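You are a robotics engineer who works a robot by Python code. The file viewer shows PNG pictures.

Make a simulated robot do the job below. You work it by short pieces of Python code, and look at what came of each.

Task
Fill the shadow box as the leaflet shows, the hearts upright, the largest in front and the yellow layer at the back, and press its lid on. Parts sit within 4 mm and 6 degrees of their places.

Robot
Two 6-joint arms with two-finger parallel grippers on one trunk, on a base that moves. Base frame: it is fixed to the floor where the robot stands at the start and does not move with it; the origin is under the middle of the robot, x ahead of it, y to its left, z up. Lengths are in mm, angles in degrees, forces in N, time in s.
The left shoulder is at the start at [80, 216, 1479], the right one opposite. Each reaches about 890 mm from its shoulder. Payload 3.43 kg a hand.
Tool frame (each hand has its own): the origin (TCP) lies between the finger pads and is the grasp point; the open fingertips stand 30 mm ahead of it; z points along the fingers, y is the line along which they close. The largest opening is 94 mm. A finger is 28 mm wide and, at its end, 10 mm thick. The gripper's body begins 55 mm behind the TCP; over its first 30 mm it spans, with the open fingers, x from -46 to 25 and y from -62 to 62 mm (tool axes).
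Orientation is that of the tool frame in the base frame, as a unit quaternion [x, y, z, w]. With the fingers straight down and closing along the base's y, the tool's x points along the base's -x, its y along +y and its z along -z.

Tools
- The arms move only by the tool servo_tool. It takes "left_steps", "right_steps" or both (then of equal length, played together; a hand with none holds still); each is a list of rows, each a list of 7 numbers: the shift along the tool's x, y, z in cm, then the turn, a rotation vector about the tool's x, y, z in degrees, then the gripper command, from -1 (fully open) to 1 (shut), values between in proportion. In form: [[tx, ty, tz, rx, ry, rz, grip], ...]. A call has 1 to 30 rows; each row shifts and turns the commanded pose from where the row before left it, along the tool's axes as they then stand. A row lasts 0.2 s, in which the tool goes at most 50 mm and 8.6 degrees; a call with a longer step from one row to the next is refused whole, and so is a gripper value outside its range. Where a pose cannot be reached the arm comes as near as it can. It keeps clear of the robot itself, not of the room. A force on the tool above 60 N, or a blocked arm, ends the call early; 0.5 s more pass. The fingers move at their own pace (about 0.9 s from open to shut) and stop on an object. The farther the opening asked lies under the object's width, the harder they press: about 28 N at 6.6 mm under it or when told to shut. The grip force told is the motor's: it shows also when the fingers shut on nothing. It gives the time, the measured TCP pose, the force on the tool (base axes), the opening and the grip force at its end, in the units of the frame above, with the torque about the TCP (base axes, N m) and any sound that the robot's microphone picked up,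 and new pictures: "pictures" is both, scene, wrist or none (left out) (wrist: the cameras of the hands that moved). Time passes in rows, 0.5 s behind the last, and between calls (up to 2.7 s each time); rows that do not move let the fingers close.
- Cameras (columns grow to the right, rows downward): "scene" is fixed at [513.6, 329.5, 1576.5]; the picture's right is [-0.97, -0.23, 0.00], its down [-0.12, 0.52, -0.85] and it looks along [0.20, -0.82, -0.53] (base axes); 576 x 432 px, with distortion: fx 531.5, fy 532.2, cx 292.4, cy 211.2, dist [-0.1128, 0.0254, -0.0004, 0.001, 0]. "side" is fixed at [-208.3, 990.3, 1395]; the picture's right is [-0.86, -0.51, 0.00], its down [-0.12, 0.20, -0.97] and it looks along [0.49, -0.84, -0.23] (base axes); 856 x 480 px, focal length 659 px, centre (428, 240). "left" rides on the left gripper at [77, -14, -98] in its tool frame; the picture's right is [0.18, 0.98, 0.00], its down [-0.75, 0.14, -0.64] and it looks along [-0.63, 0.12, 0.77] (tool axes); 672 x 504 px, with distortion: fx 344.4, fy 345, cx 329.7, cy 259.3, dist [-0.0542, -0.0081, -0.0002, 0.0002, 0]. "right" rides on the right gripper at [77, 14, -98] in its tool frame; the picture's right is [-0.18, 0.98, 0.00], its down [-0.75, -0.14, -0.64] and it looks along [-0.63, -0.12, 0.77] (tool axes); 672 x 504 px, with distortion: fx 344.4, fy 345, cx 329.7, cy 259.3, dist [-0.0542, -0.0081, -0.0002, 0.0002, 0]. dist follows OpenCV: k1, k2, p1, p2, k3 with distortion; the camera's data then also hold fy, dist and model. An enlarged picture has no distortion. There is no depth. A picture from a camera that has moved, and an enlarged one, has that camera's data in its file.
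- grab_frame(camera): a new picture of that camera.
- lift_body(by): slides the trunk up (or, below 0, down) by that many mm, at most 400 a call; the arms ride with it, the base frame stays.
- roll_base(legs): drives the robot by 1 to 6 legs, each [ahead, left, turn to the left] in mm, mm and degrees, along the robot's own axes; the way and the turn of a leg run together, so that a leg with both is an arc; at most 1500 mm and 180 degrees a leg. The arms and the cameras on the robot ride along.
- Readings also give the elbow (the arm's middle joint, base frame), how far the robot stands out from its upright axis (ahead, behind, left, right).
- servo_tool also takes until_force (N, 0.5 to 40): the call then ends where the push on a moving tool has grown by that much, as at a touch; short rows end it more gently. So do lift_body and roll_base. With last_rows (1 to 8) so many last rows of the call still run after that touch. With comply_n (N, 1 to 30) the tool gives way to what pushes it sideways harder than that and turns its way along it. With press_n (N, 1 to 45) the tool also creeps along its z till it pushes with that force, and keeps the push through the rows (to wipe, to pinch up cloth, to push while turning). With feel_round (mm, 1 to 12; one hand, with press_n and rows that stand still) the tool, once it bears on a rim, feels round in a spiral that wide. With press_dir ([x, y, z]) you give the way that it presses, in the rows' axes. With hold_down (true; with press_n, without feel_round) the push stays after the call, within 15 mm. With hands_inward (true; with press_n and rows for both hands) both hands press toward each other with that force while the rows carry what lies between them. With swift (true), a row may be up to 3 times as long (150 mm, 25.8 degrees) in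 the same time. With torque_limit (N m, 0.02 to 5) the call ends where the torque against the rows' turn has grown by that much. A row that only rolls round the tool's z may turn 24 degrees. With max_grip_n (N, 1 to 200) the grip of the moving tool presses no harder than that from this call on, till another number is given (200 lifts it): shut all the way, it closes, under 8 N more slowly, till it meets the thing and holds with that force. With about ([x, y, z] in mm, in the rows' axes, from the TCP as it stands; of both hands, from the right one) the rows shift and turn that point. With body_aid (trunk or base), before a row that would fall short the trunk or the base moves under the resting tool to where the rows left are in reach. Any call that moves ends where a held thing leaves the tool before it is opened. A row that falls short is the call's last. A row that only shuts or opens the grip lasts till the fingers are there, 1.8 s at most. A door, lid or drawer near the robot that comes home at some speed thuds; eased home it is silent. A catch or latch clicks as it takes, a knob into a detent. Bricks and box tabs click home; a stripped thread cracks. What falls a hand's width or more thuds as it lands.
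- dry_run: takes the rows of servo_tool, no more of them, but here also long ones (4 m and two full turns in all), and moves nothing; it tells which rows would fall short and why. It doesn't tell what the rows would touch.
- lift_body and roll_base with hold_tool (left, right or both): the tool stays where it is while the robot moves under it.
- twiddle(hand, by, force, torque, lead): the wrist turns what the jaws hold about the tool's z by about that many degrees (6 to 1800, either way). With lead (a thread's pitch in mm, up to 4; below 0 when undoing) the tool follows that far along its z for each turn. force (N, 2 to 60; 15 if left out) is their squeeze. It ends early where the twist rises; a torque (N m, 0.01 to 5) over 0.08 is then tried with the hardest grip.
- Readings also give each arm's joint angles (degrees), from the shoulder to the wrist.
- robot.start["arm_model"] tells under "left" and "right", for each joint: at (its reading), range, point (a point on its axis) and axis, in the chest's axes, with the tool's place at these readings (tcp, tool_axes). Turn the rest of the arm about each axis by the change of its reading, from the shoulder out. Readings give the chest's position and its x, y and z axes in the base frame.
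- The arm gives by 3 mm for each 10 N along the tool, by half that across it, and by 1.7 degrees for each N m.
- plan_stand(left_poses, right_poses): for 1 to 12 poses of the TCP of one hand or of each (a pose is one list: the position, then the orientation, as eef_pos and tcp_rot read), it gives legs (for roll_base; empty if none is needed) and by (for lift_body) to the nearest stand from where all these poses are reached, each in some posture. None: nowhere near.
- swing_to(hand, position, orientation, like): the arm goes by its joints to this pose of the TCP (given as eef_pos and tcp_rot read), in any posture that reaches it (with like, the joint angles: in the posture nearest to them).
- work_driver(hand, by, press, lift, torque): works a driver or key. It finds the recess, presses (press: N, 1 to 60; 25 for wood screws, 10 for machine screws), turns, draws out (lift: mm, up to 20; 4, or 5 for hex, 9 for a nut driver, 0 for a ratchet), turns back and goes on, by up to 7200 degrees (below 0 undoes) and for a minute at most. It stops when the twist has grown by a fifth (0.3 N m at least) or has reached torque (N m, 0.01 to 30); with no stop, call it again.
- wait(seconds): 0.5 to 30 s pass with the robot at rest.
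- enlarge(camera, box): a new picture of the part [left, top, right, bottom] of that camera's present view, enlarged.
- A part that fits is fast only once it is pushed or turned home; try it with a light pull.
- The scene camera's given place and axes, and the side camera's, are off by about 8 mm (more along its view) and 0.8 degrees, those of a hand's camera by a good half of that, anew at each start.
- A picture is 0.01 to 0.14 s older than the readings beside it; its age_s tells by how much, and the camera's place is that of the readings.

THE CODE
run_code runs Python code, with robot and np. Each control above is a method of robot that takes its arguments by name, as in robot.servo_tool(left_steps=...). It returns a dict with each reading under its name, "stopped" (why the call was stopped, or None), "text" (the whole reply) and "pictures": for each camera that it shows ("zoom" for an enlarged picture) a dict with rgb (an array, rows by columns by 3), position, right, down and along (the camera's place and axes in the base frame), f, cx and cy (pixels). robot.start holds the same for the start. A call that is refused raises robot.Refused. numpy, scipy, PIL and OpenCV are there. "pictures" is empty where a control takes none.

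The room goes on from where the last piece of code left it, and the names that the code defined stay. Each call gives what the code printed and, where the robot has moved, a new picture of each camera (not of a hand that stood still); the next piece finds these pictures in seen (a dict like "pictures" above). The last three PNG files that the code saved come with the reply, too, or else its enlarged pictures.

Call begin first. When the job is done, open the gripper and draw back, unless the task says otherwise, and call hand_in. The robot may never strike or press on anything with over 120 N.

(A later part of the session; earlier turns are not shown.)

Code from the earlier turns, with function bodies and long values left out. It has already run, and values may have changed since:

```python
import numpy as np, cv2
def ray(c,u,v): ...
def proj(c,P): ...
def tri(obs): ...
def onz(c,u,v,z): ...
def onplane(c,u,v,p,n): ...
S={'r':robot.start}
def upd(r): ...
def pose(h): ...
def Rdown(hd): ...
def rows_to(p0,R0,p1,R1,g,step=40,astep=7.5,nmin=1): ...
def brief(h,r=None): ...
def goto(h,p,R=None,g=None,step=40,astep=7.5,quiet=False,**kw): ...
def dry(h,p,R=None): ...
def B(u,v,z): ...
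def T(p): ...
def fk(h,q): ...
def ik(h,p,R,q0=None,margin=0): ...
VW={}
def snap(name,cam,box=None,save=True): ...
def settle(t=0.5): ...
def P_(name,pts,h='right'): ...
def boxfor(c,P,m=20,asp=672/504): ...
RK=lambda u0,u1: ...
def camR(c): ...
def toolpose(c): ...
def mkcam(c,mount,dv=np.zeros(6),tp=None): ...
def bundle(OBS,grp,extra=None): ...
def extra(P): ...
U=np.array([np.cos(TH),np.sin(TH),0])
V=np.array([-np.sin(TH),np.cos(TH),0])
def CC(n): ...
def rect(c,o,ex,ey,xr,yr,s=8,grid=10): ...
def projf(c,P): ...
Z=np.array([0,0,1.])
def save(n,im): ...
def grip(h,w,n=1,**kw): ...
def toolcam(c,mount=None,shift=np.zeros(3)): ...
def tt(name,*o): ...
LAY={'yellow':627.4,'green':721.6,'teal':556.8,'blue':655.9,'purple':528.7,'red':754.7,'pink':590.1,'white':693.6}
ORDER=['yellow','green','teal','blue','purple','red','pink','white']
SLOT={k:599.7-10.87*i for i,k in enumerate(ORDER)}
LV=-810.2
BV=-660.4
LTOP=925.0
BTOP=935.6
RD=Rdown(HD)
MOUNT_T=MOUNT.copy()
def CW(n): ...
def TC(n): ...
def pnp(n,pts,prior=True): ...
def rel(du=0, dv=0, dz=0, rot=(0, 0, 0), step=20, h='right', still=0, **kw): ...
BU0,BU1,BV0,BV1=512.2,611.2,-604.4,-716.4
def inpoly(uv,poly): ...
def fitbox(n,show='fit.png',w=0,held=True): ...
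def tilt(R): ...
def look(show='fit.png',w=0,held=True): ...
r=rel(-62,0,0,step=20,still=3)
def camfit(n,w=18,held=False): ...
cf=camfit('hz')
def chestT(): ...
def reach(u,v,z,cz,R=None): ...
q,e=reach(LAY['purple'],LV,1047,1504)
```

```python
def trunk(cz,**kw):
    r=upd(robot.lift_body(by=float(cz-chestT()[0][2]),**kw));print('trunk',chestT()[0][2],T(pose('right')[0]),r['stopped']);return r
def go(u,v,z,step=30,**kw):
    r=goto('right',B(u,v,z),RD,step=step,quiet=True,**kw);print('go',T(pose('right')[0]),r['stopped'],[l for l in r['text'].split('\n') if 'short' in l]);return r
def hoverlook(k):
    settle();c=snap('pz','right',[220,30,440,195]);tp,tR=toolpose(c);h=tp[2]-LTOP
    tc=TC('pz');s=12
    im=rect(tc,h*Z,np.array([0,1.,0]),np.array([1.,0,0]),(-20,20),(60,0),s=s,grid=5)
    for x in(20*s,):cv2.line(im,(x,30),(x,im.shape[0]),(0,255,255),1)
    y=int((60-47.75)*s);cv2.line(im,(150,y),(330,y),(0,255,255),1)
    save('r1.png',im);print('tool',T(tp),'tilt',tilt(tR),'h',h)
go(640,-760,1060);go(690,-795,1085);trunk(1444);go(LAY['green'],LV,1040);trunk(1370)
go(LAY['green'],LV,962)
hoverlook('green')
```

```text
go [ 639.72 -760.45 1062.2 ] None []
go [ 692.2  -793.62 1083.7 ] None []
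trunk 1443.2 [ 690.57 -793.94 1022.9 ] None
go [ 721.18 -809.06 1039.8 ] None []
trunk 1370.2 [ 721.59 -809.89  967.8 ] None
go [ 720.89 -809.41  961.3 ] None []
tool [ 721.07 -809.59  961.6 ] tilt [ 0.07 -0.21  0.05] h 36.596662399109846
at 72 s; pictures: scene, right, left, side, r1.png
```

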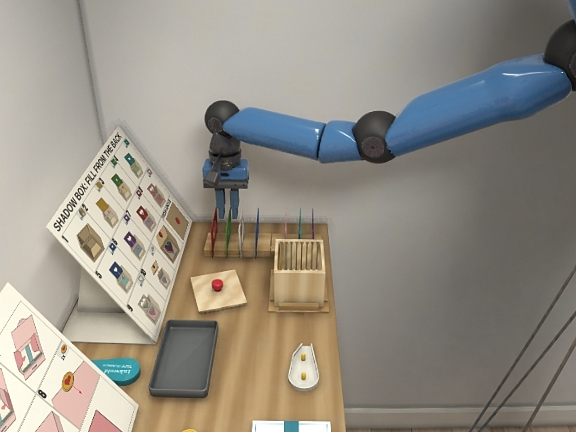

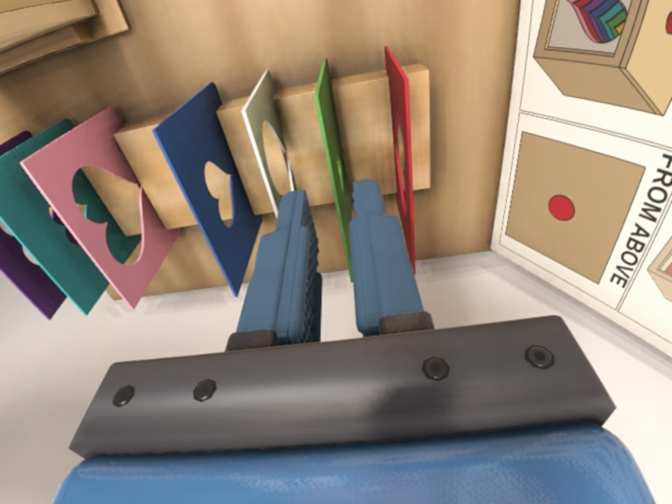

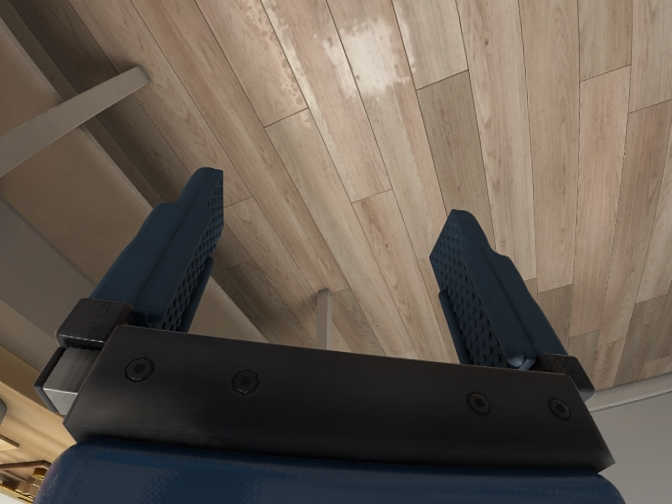

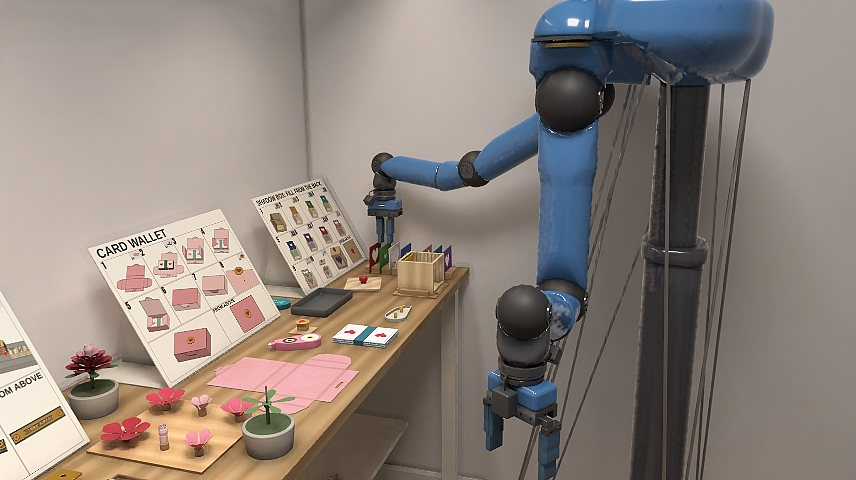

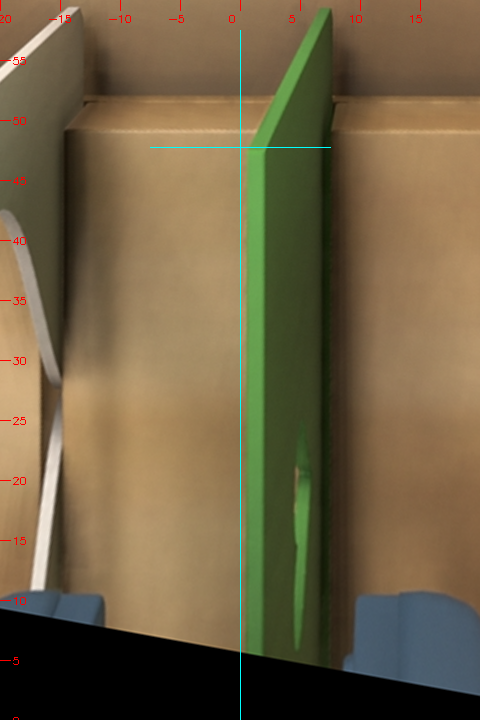

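```python
def pinch(du,dv,ztarget=944):
    z=toolpose(VW['pz'])[0][2]
    r=rel(du,dv,0,still=1)
    r=rel(0,0,ztarget-z,until_force=5,still=2)
    if r['stopped']: return False
    r=grip('right',0,n=3);r=settle();print('meanF',T(r['right_mean force']),'M',T(r['right_moment']))
    return True
pinch(2.8,-0.2)
c=snap('pz','right',[230,20,430,270])
r=rel(0,0,28,step=7,until_force=10)
trunk(1460)
c=snap('hz','right',[230,20,430,270])
```

```text
rel -> [ 723.44 -809.51  961.7 ] F(uvz) [ 0.97  0.59 -1.3 ] M [ 0.01  0.02 -0.03] w 18.3 gf 0.0 stop None []
rel -> [ 723.34 -809.48  943.  ] F(uvz) [ 0.03 -0.73  0.4 ] M [ 0.   -0.04 -0.01] w 18.3 gf 0.1 stop None []
right p [ 894.7 -617.   943.3] x [-0.234, 0.972, 0.008] z [-0.001, 0.008, -1.0] F [1.2, -0.1, 0.3] w 1.0 gf 27.8 stop None
meanF [ 0.95 -0.35  0.38] M [-0.   -0.06  0.  ]
rel -> [ 723.69 -808.44  970.4 ] F(uvz) [-1.09 -0.25 -0.2 ] M [ 0.05 -0.    0.01] w 1.0 gf 28.0 stop None []
trunk 1459.9 [ 723.34 -809.48 1061.1 ] None
at 79 s; pictures: scene, right, left, side, 137_zoom.png, 140_zoom.png
```

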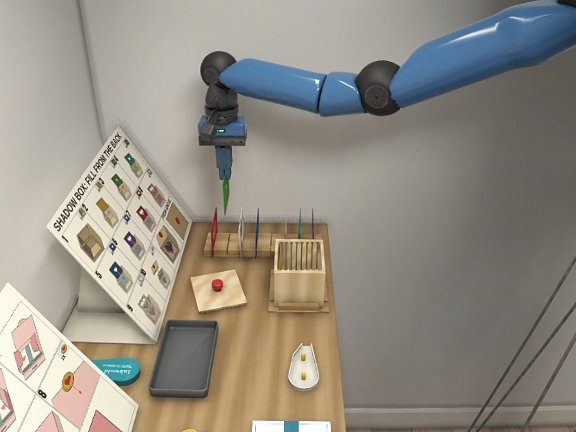

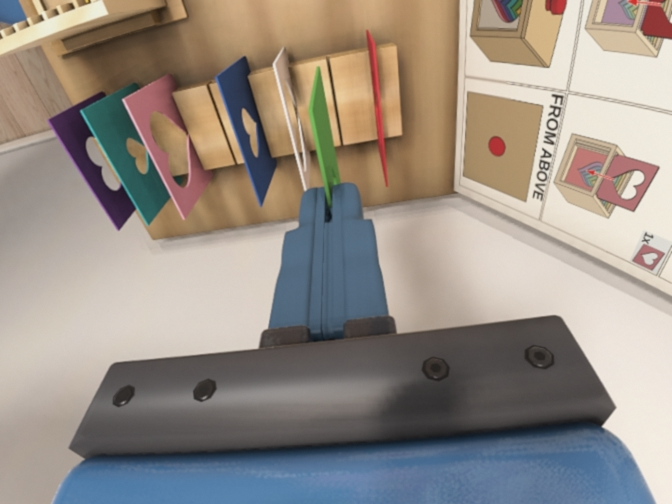

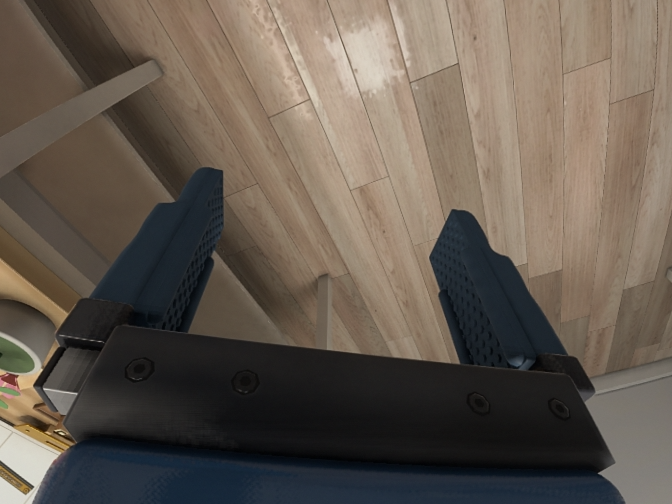

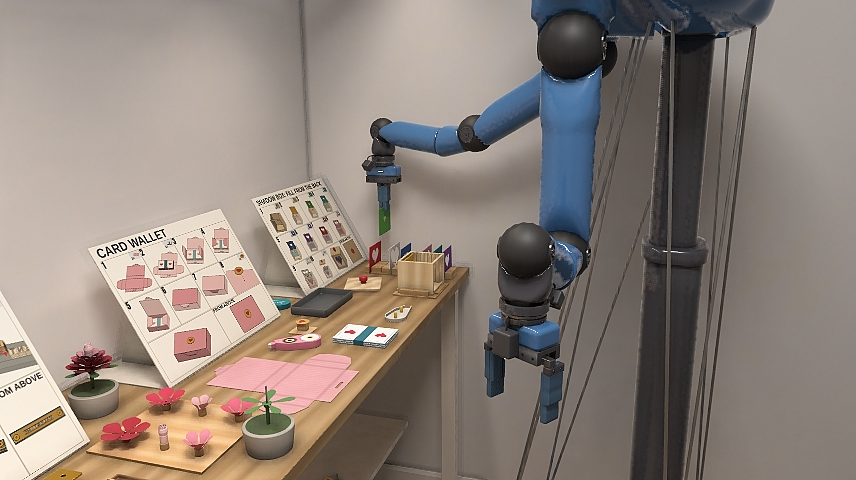

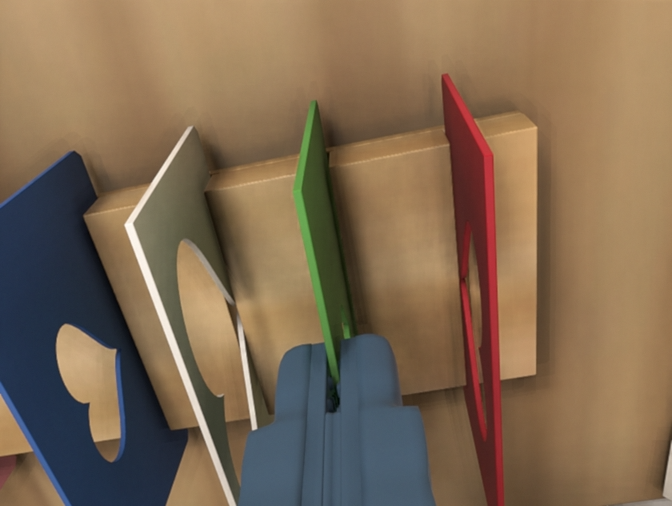

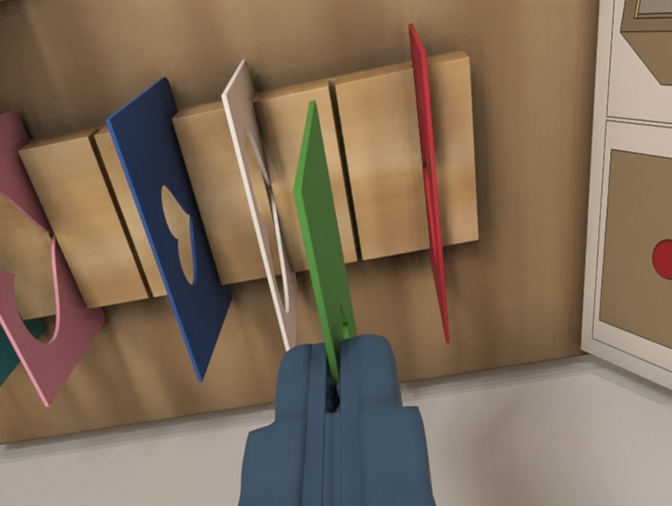

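```python
def align(k,xoff=0.0,yoff=0.0,zh=1041.5,tol=0.5):
    for i in range(4):
        p,t=look(show='fit.png')
        du=SLOT[k]-(p[0]+t[0]+yoff);dv=BV-(p[1]+t[1]+xoff);dz=zh-p[2]
        print('  err',round(du,2),round(dv,2),round(dz,2),'yaw',round(t[2],2))
        if max(abs(du),abs(dv))<tol and abs(dz)<2 and abs(t[2])<0.4:return True
        if max(abs(du),abs(dv))>6: print('too large');return False
        rel(du,dv,dz,rot=(0,0,t[2] if abs(t[2])>0.3 else 0),step=5,still=3,until_force=5)
    return False
go(690,-780,1050);trunk(1504);go(640,-720,1060);go(SLOT['green'],BV,1048);settle()
print(align('green',-0.2))
```

```text
go [ 688.58 -777.93 1052.1 ] None []
trunk 1504.5 [ 689.92 -778.35 1096.2 ] None
go [ 637.93 -722.36 1059.1 ] None []
go [ 590.41 -660.65 1048.6 ] None []
fit: n 248 med|e| 0.2 perseg [-0.2, 0.3, 0.0, 0.0, 0.2, -0.2, -0.2] dx [ 0.3  -0.38 -0.85] [ 0.1   0.02 -0.04]
tool [ 590.46 -660.29 1047.77] tilt [ 0.04 -0.06  0.01] layer bottom [ 590.5  -660.35  947.07]
  err -1.67 0.15 -6.27 yaw 0.01
rel -> [ 589.13 -659.11 1041.6 ] F(uvz) [ 0.03 -0.32  1.  ] M [-0.01  0.02 -0.01] w 1.0 gf 28.1 stop None []
fit: n 245 med|e| 0.01 perseg [-0.3, 0.2, 0.0, 0.0, -0.0, 0.0, -0.2] dx [-0.37 -1.15 -1.02] [ 0.05 -0.   -0.02]
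tool [ 588.91 -659.94 1041.46] tilt [-0.07 -0.02  0.01] layer bottom [ 588.85 -659.96  940.76]
  err -0.02 -0.24 0.04 yaw 0.01
True
at 84 s; pictures: scene, right, left, side, fit.png
```

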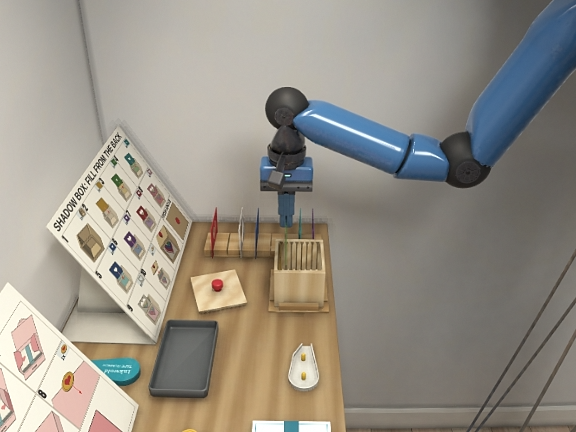

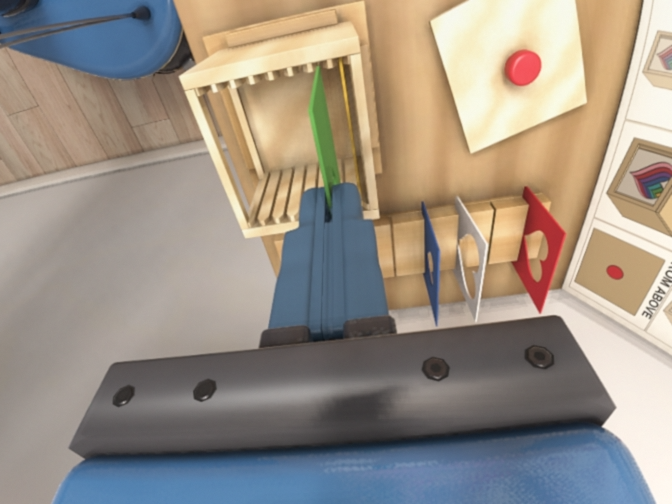

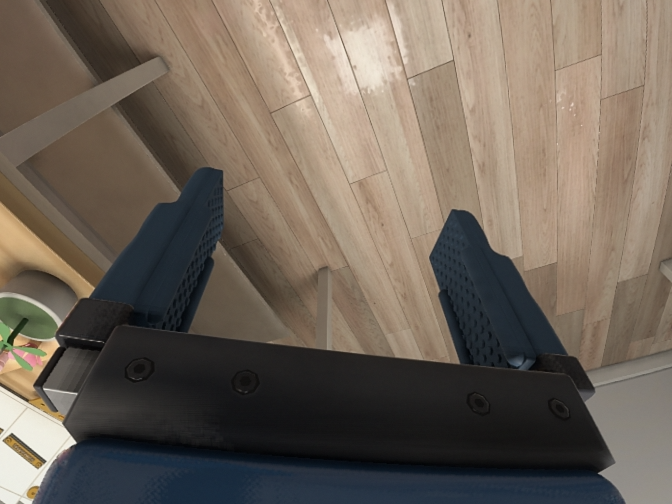

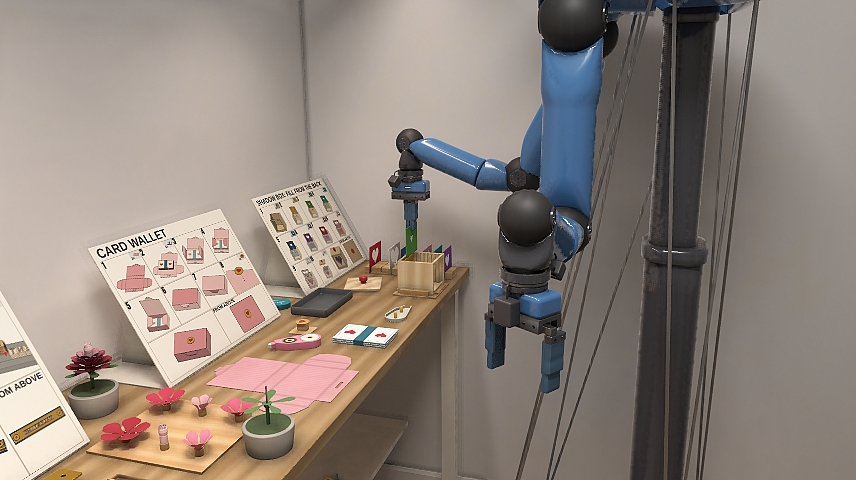

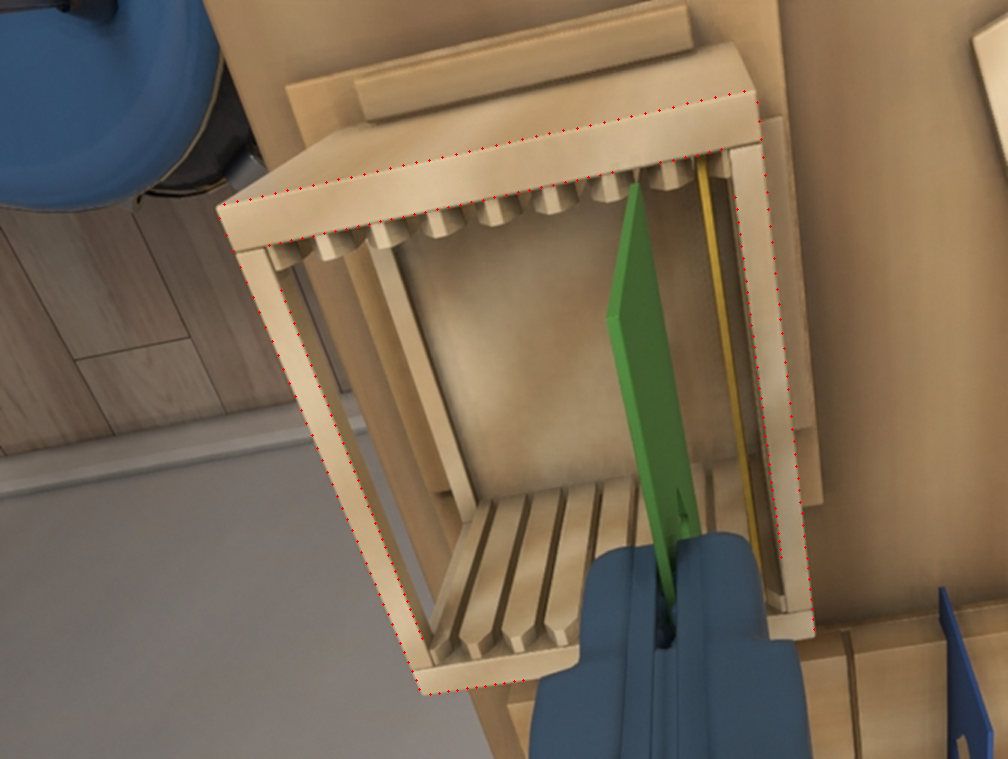

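```python
def insert(k,xoff=0.0,zend=967.0):
    r=rel(0,0,-24,step=2,still=3,until_force=5)
    if r['stopped']: look(); return False
    p,t=look(show=None)
    du=np.clip(SLOT[k]-(p[0]+t[0]*0.7),-1.2,1.2);dv=np.clip(BV-(p[1]+t[1]*0.7+xoff),-1.2,1.2)
    r=rel(du,dv,zend+1-p[2],step=3,still=3,until_force=6)
    p,t=look(show='fit.png')
    if r['stopped'] or p[2]>zend+4: return False
    if p[2]>zend+0.7: rel(0,0,zend-p[2],step=1,still=2,until_force=4)
    return True
def release():
    r=grip('right',18,n=2)
    r=rel(0,0,45,step=15,still=3)
    c=snap('h','right');c=snap('hz','right',boxfor(mkcam(c,MOUNT_T),np.array([B(u,v,BTOP) for u in(BU0,BU1) for v in(BV0,BV1)]),22));save('r2.png',c['rgb'])
if insert('green',-0.2): release()
```

```text
rel -> [ 589.38 -658.96 1018.2 ] F(uvz) [ 1.   -0.14  0.2 ] M [ 0.01 -0.02 -0.01] w 1.0 gf 28.4 stop None []
fit: n 238 med|e| 0.02 perseg [-0.3, 0.2, 0.0, 0.0, -0.0, 0.2, 0.0] dx [-0.41 -0.86 -1.57] [ 0.07 -0.01  0.01]
tool [ 588.48 -659.71 1017.58] tilt [ 0.01 -0.08  0.03] layer bottom [ 588.48 -659.79  916.88]
rel -> [ 589.09 -659.31  969.1 ] F(uvz) [ 0.9  -0.53  1.1 ] M [ 0.03 -0.01 -0.03] w 1.0 gf 27.7 stop None []
fit: n 217 med|e| 0.04 perseg [-0.2, 0.3, 0.0, 0.0, -0.0, 0.0, -0.2] dx [ 0.01 -1.18 -0.75] [ 0.12  0.   -0.09]
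tool [ 589.15 -660.81  968.77] tilt [-0.1   0.   -0.04] layer bottom [ 589.05 -660.81  868.07]
rel -> [ 588.84 -658.63  966.5 ] F(uvz) [-0.24  0.26 -0.1 ] M [-0.02 -0.04  0.01] w 1.0 gf 28.0 stop None []
right p [ 727.4 -501.7  966.3] x [-0.236, 0.972, -0.003] z [0.0, -0.003, -1.0] F [0.6, 0.6, 0.9] w 18.2 gf 0.0 stop None
rel -> [ 589.63 -657.89 1013.2 ] F(uvz) [-0.29  0.48 -0.1 ] M [ 0.03 -0.05  0.  ] w 18.2 gf 0.0 stop None []
at 95 s; pictures: scene, right, side, fit.png, r2.png
```

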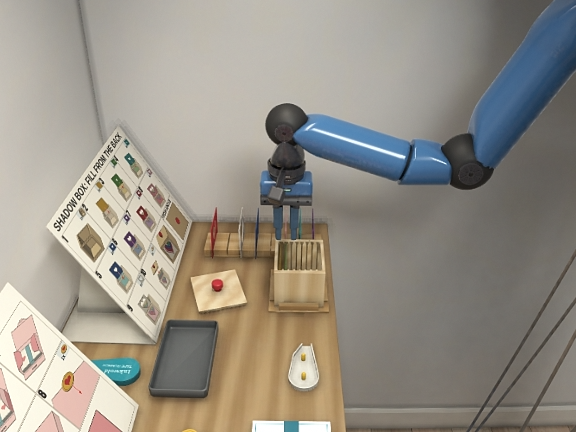

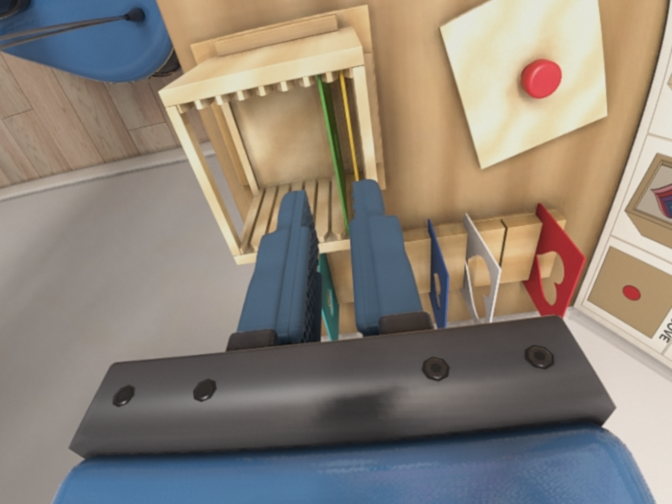

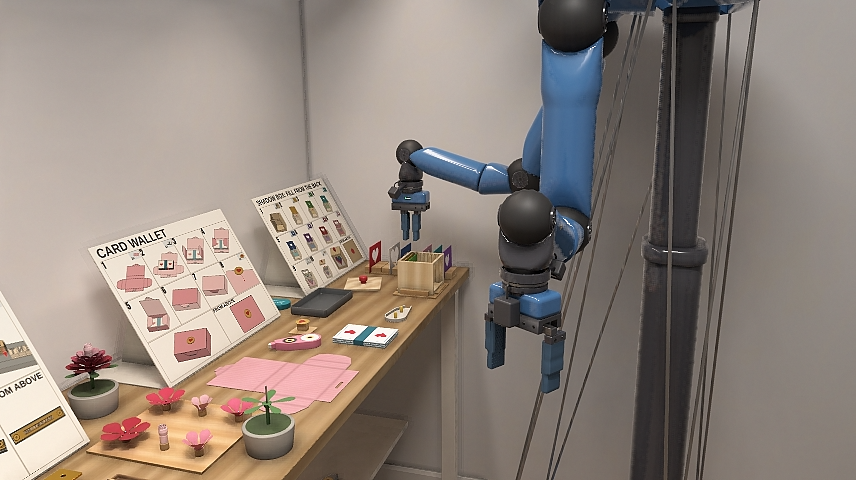

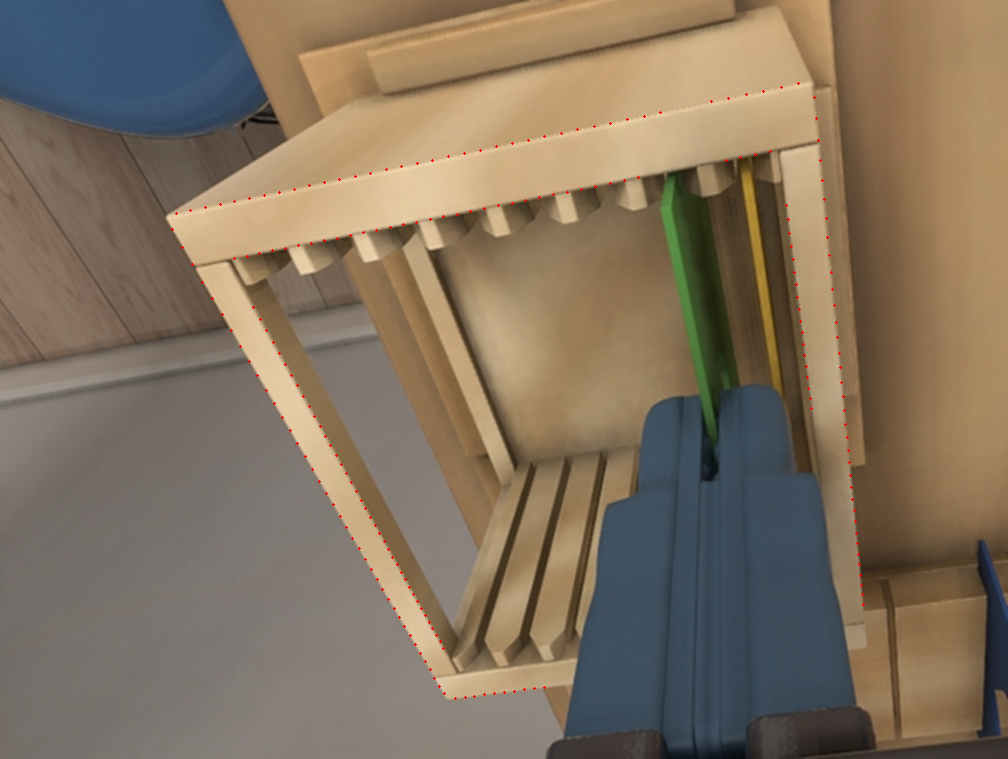

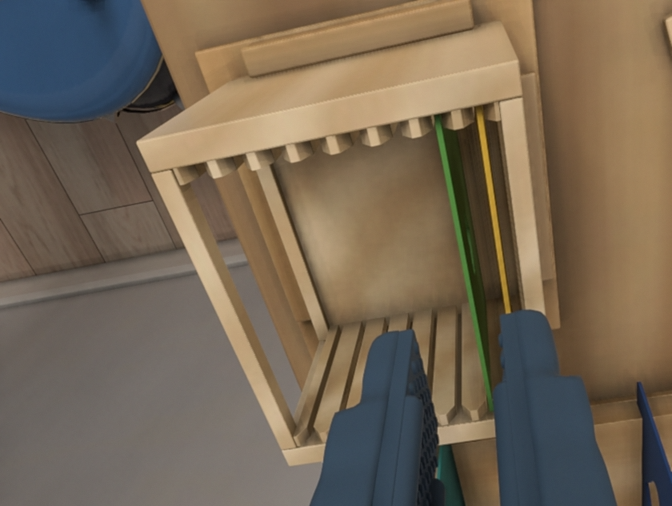

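```python
go(LAY['teal'],LV,1000);go(LAY['teal'],LV,962)
hoverlook('teal')
```

```text
go [ 555.68 -811.    998.2 ] None []
go [ 557.2  -809.42  963.9 ] None []
tool [ 557.08 -809.62  964.27] tilt [-0.02  0.19  0.04] h 39.26828138840733
at 98 s; pictures: scene, right, side, r1.png
```

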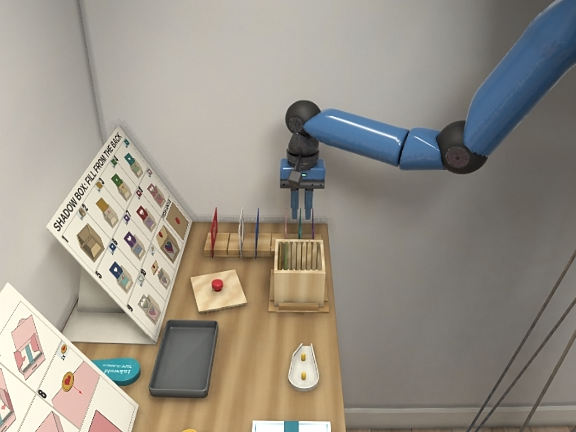

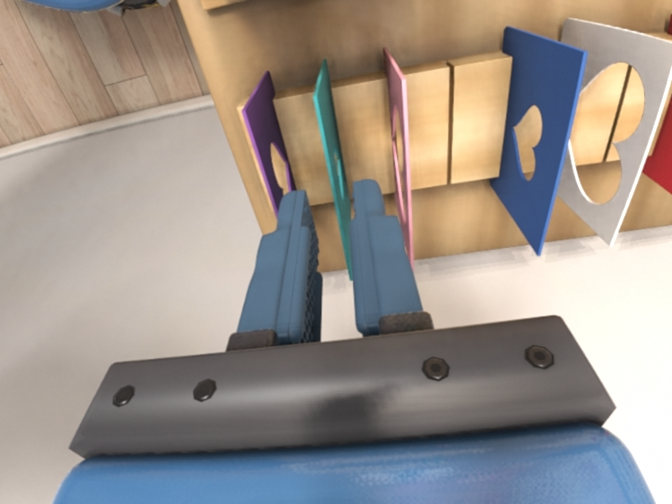

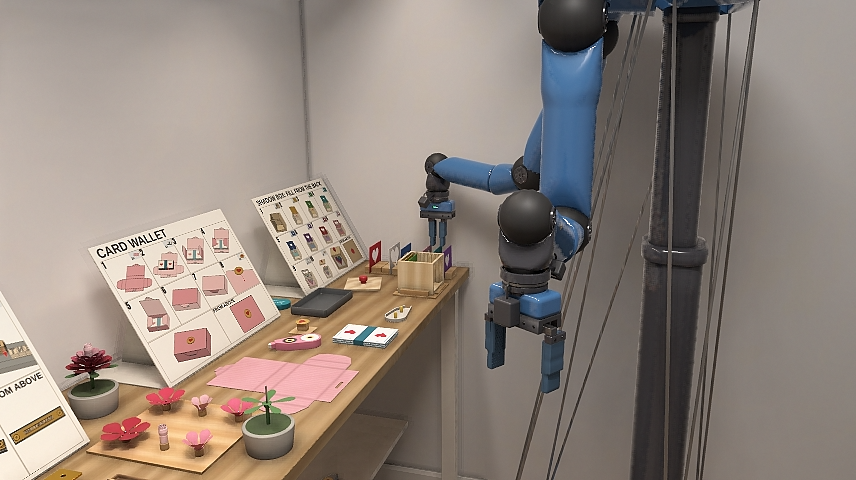

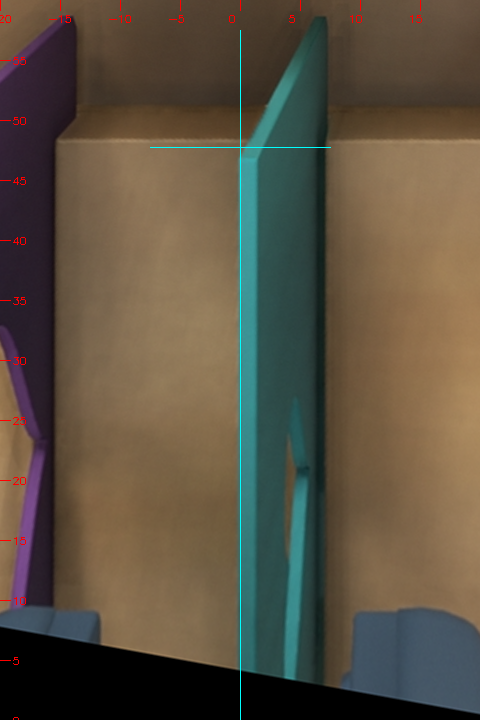

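```python
def liftout():
    r=rel(0,0,28,step=7,until_force=10)
    if r['stopped']: return False
    r=rel(0,0,76,step=20,still=2); return True
def inhand():
    c=snap('ih','right',[260,40,380,130]);tc=TC('ih');s=12
    im=rect(tc,18.8*Z,np.array([0,1.,0]),np.array([1.,0,0]),(-12,12),(66,36),s=s,grid=2)
    # expected top corner and low corner of a centred layer
    for P in ([47.75,0,18.8],[47.75,0,96.1]):
        q=onz(tc,*projf(tc,np.array([P],float))[0],18.8);a=(int(round((q[1]+12)*s)),int(round((66-q[0])*s)))
        cv2.drawMarker(im,a,(0,255,255),cv2.MARKER_CROSS,14,1)
    save('r1.png',im)
if pinch(2.4,-0.85) and liftout():
    go(SLOT['teal'],BV,1048);settle();inhand()
    print(align('teal',0))
```

```text
rel -> [ 560.79 -810.7   963.3 ] F(uvz) [ 0.71 -0.48  0.7 ] M [0.02 0.01 0.03] w 18.2 gf 0.0 stop None []
rel -> [ 560.72 -810.99  943.7 ] F(uvz) [ 0.15 -0.65  0.  ] M [-0.01 -0.02  0.02] w 18.2 gf 0.0 stop None []
right p [ 735.8 -656.4  943.5] x [-0.234, 0.972, 0.003] z [-0.0, 0.003, -1.0] F [0.5, 0.0, 0.1] w 1.1 gf 28.5 stop None
meanF [0.05 0.22 0.11] M [-0.   -0.02  0.03]
rel -> [ 559.77 -810.24  970.9 ] F(uvz) [-0.37  0.6   0.1 ] M [-0.01  0.   -0.04] w 1.1 gf 28.0 stop None []
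rel -> [ 558.25 -811.01 1046.5 ] F(uvz) [0.41 0.   0.  ] M [-0.01  0.    0.02] w 1.1 gf 28.2 stop None []
go [ 580.86 -659.27 1047.4 ] None []
fit: n 251 med|e| 0.01 perseg [-0.2, 0.3, 0.0, 0.0, -0.0, -0.0, -0.2] dx [-0.57 -2.31 -1.28] [ 0.04  0.05 -0.08]
tool [ 579.8  -661.81 1046.8 ] tilt [-0.04  0.26 -0.06] layer bottom [ 579.76 -661.54  946.1 ]
  err -1.8 1.14 -5.3 yaw -0.06
rel -> [ 577.13 -658.98 1043.1 ] F(uvz) [-0.44 -0.1  -0.1 ] M [0.04 0.02 0.  ] w 1.1 gf 28.0 stop None []
fit: n 248 med|e| 0.02 perseg [-0.2, 0.3, 0.0, 0.0, -0.0, -0.0, -0.2] dx [ 0.33 -1.51 -1.44] [ 0.09  0.05 -0.1 ]
tool [ 577.73 -660.75 1041.37] tilt [-0.07  0.31 -0.06] layer bottom [ 577.66 -660.43  940.67]
  err 0.3 0.03 0.13 yaw -0.06
True
at 109 s; pictures: scene, right, side, r1.png, fit.png
```

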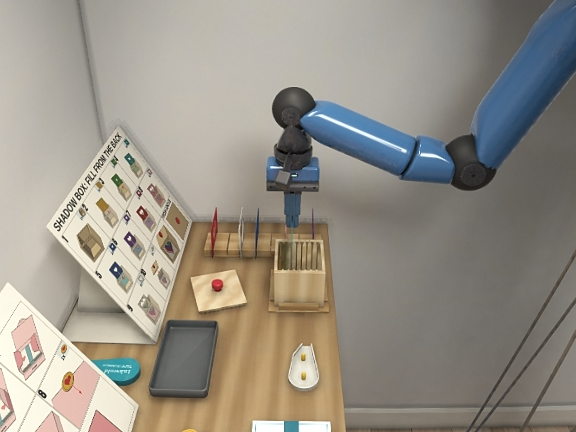

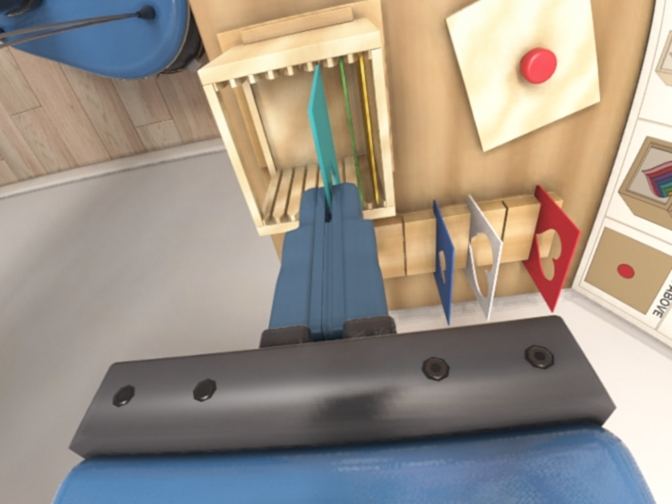

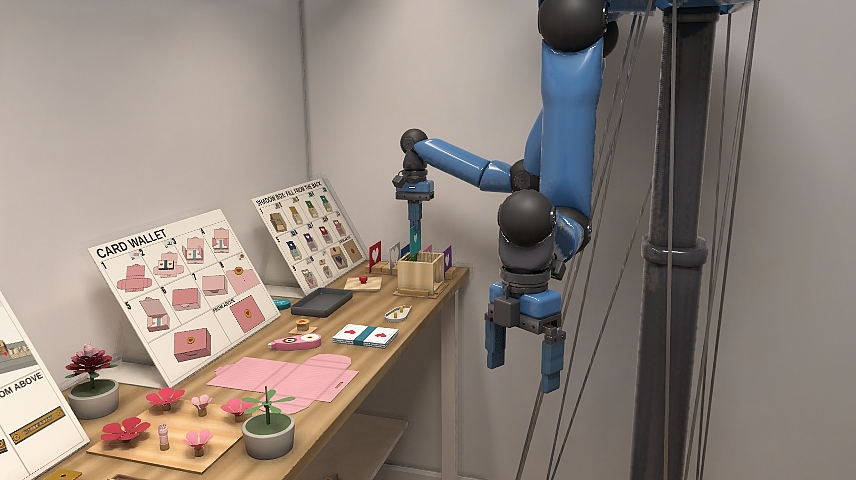

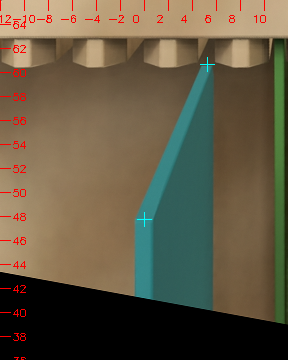

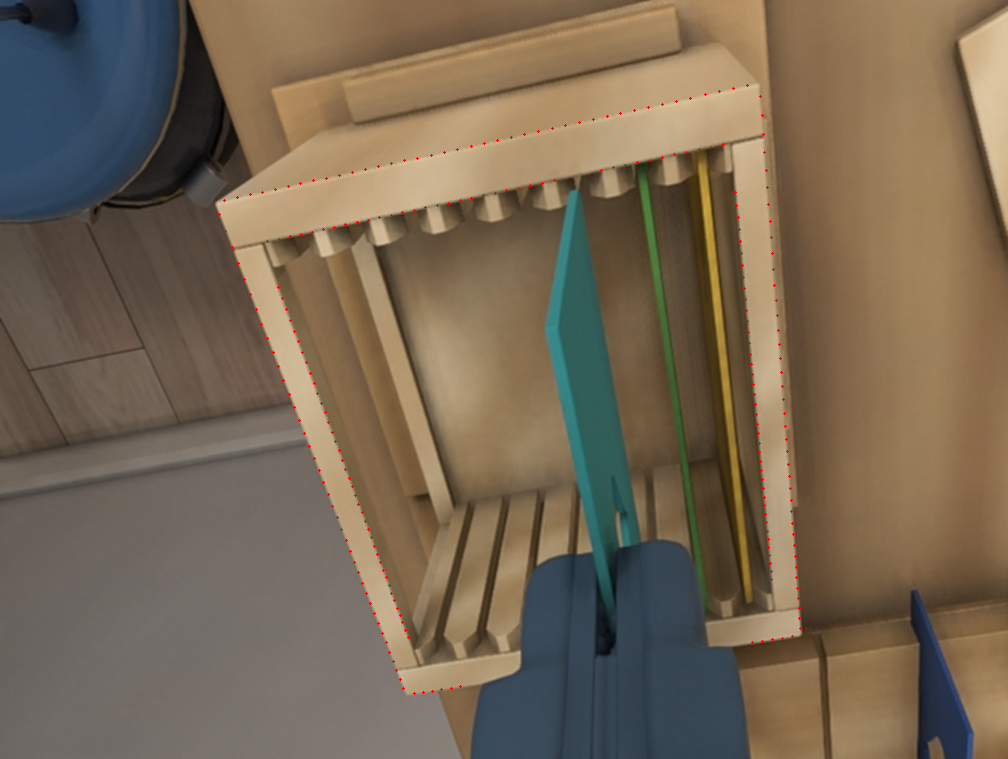

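```python
if insert('teal',0.1):
    release()
    go(630,-780,1040);trunk(1474);go(LAY['blue'],LV,1000);go(LAY['blue'],LV,962)
    hoverlook('blue')
```

```text
rel -> [ 576.84 -658.91 1018.7 ] F(uvz) [-0.53 -0.08  0.4 ] M [-0.   -0.01  0.01] w 1.1 gf 27.8 stop None []
fit: n 248 med|e| 0.01 perseg [-0.2, 0.3, 0.0, -0.0, 0.0, 0.0, -0.2] dx [ 0.07 -1.63 -1.8 ] [0.08 0.05 0.06]
tool [ 577.49 -660.66 1017.66] tilt [0.   0.21 0.06] layer bottom [ 577.49 -660.45  916.96]
rel -> [ 576.59 -659.06  968.6 ] F(uvz) [-0.39  0.09 -0.2 ] M [-0.01  0.    0.01] w 1.1 gf 27.5 stop None []
fit: n 243 med|e| 0.02 perseg [-0.2, 0.2, 0.0, -0.0, 0.0, 0.0, -0.0] dx [ 0.34 -1.42 -0.55] [0.07 0.05 0.1 ]
tool [ 577.71 -660.65  968.78] tilt [0.01 0.3  0.08] layer bottom [ 577.72 -660.35  868.08]
rel -> [ 576.52 -659.35  966.9 ] F(uvz) [-0.43 -0.51  1.  ] M [0.   0.01 0.  ] w 1.1 gf 28.4 stop None []
right p [ 715.6 -505.2  966.7] x [-0.234, 0.972, 0.003] z [-0.0, 0.003, -1.0] F [0.1, -0.3, 0.1] w 18.1 gf 0.1 stop None
rel -> [ 578.04 -658.18 1011.6 ] F(uvz) [ 0.73 -0.38 -0.3 ] M [ 0.01 -0.01 -0.01] w 18.1 gf 0.2 stop None []
go [ 630.24 -783.05 1040.1 ] None []
trunk 1474.3 [ 628.78 -782.29 1010.3 ] None
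go [ 654.9  -807.43 1000.2 ] None []
go [ 658.26 -812.67  962.4 ] None []
tool [ 657.81 -811.79  962.64] tilt [-0.18  0.12  0.04] h 37.63622020074706
at 124 s; pictures: scene, right, left, side, fit.png, r2.png, r1.png
```

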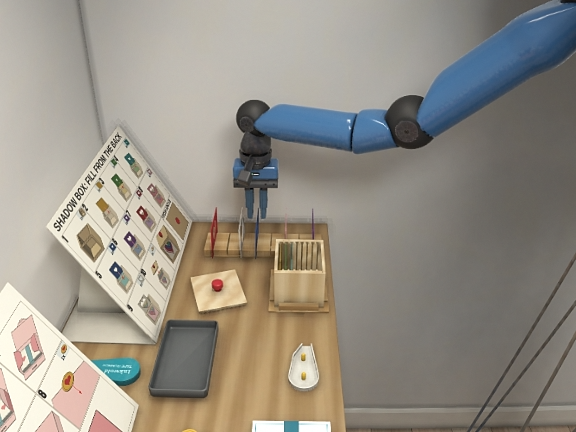

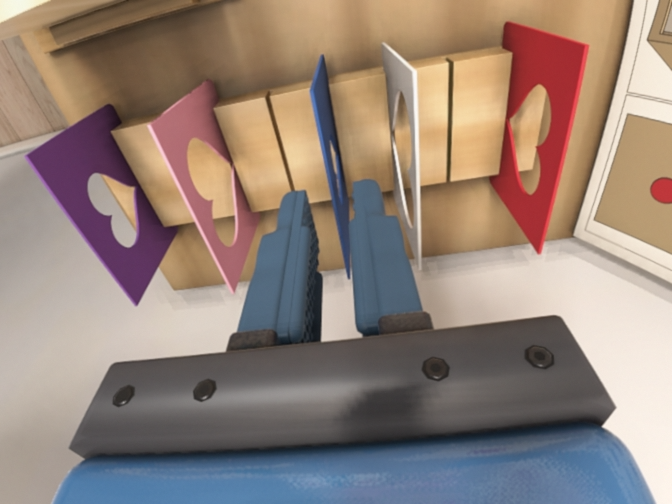

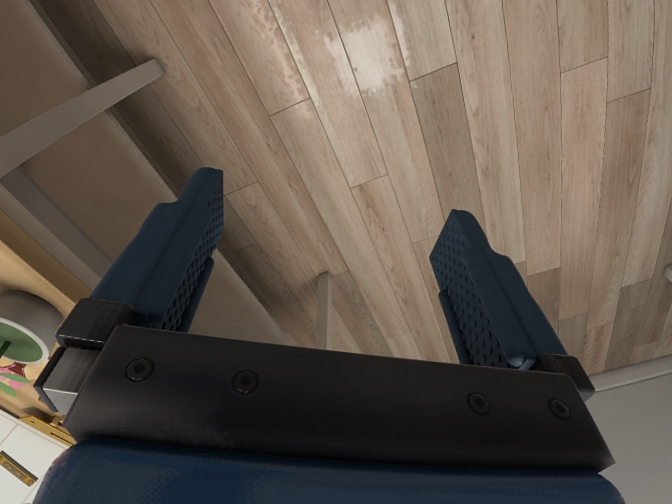

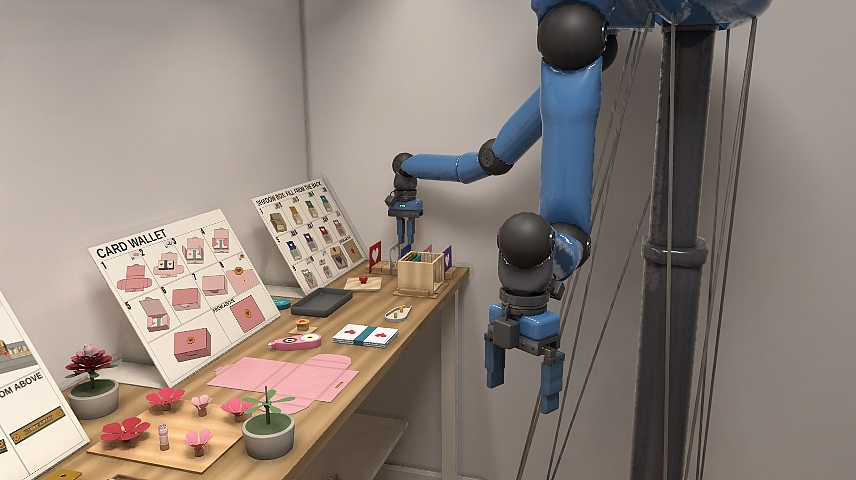

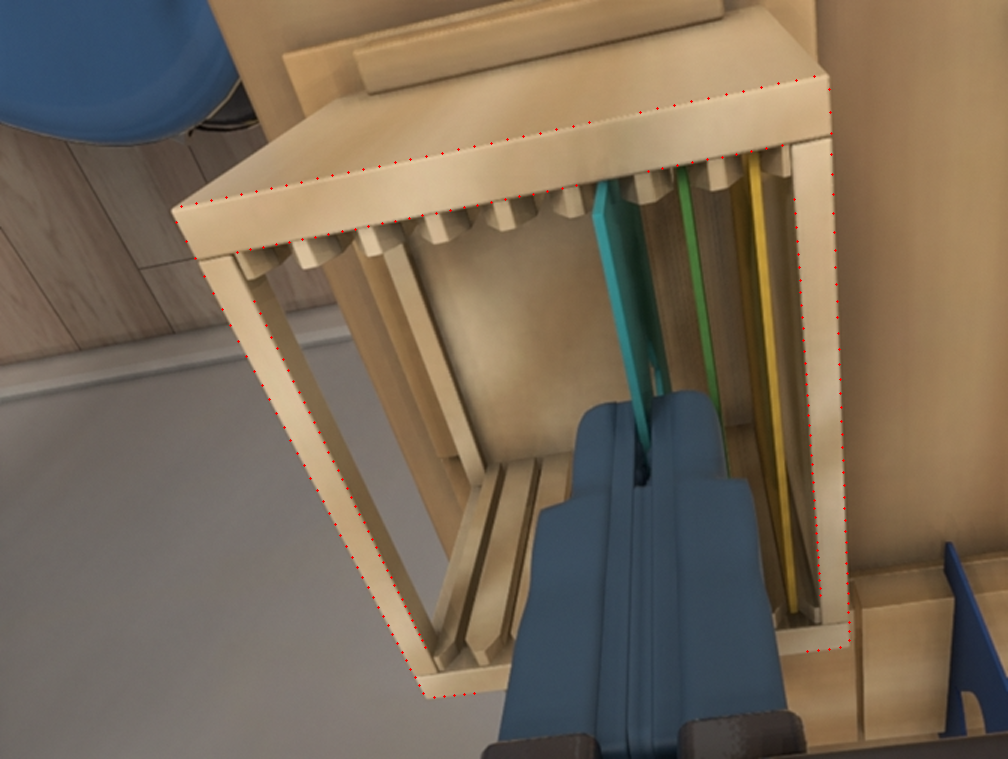

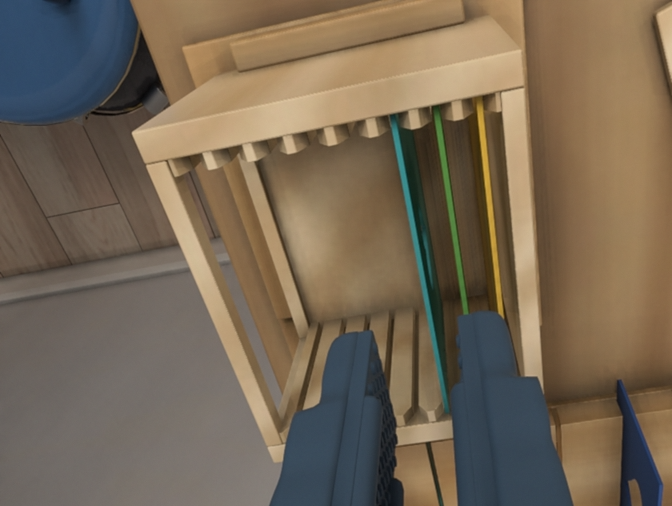

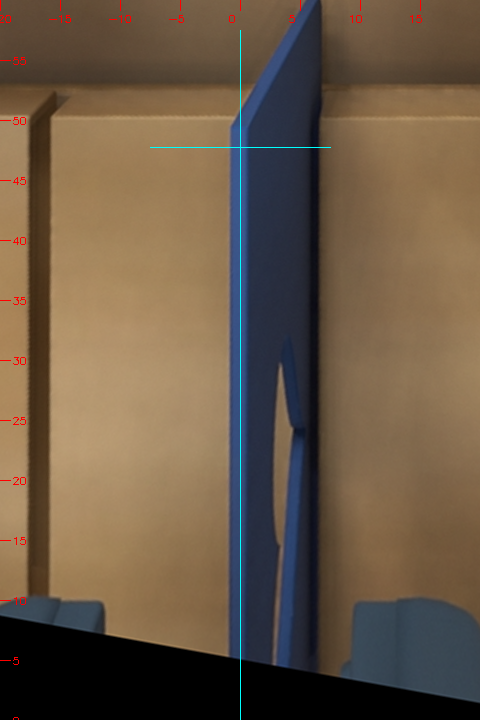

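```python
if pinch(1.7,1.6) and liftout():
    trunk(1504);go(620,-740,1060);go(SLOT['blue'],BV,1048);settle();inhand()
    print(align('blue',0))
```

```text
rel -> [ 659.02 -809.56  962.  ] F(uvz) [ 0.48  0.29 -0.2 ] M [ 0.02  0.01 -0.04] w 18.1 gf 0.0 stop None []
rel -> [ 658.95 -809.85  944.  ] F(uvz) [ 0.73 -0.79 -0.3 ] M [-0.02  0.    0.01] w 18.1 gf 0.0 stop None []
right p [ 830.3 -631.7  943. ] x [-0.236, 0.972, 0.002] z [-0.002, 0.001, -1.0] F [0.2, 0.1, 0.9] w 1.0 gf 28.1 stop None
meanF [-0.35  0.34  0.14] M [-0.   -0.01 -0.01]
rel -> [ 659.82 -810.48  971.4 ] F(uvz) [ 0.15 -0.24 -0.2 ] M [0.03 0.01 0.01] w 1.0 gf 28.8 stop None []
rel -> [ 658.08 -811.29 1047.2 ] F(uvz) [-0.02 -0.1  -0.3 ] M [0.02 0.03 0.  ] w 1.0 gf 27.7 stop None []
trunk 1502.8 [ 658.46 -809.74 1076.6 ] None
go [ 620.14 -740.18 1060.3 ] None []
go [ 568.21 -660.53 1048.4 ] None []
fit: n 251 med|e| 0.03 perseg [-0.2, 0.3, 0.0, 0.0, 0.0, -0.0, -0.4] dx [ 0.6  -0.53 -1.22] [0.08 0.07 0.04]
tool [ 569.25 -661.43 1047.48] tilt [-0.12  0.23  0.07] layer bottom [ 569.13 -661.21  946.78]
  err -2.04 0.81 -5.98 yaw 0.07
rel -> [ 566.05 -659.7  1040.7 ] F(uvz) [ 0.34 -0.29 -0.3 ] M [-0.03 -0.01  0.01] w 1.0 gf 28.0 stop None []
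fit: n 249 med|e| 0.03 perseg [-0.2, 0.3, 0.0, 0.0, 0.0, -0.0, -0.4] dx [ 0.38 -1.2  -0.86] [0.08 0.09 0.05]
tool [ 566.64 -660.99 1040.51] tilt [-0.21  0.23  0.07] layer bottom [ 566.43 -660.76  939.81]
  err 0.66 0.36 0.99 yaw 0.07
rel -> [ 566.1 -659.5 1043. ] F(uvz) [ 0.9  -0.11  0.3 ] M [0.   0.02 0.  ] w 1.0 gf 28.0 stop None []
fit: n 248 med|e| 0.02 perseg [-0.2, 0.3, 0.0, 0.0, 0.0, -0.0, -0.5] dx [ 1.12 -1.6  -0.93] [0.03 0.06 0.05]
tool [ 567.65 -660.92 1042.72] tilt [-0.14  0.28  0.08] layer bottom [ 567.51 -660.63  942.02]
  err -0.42 0.23 -1.22 yaw 0.08
True
at 137 s; pictures: scene, right, left, side, r1.png, fit.png
```

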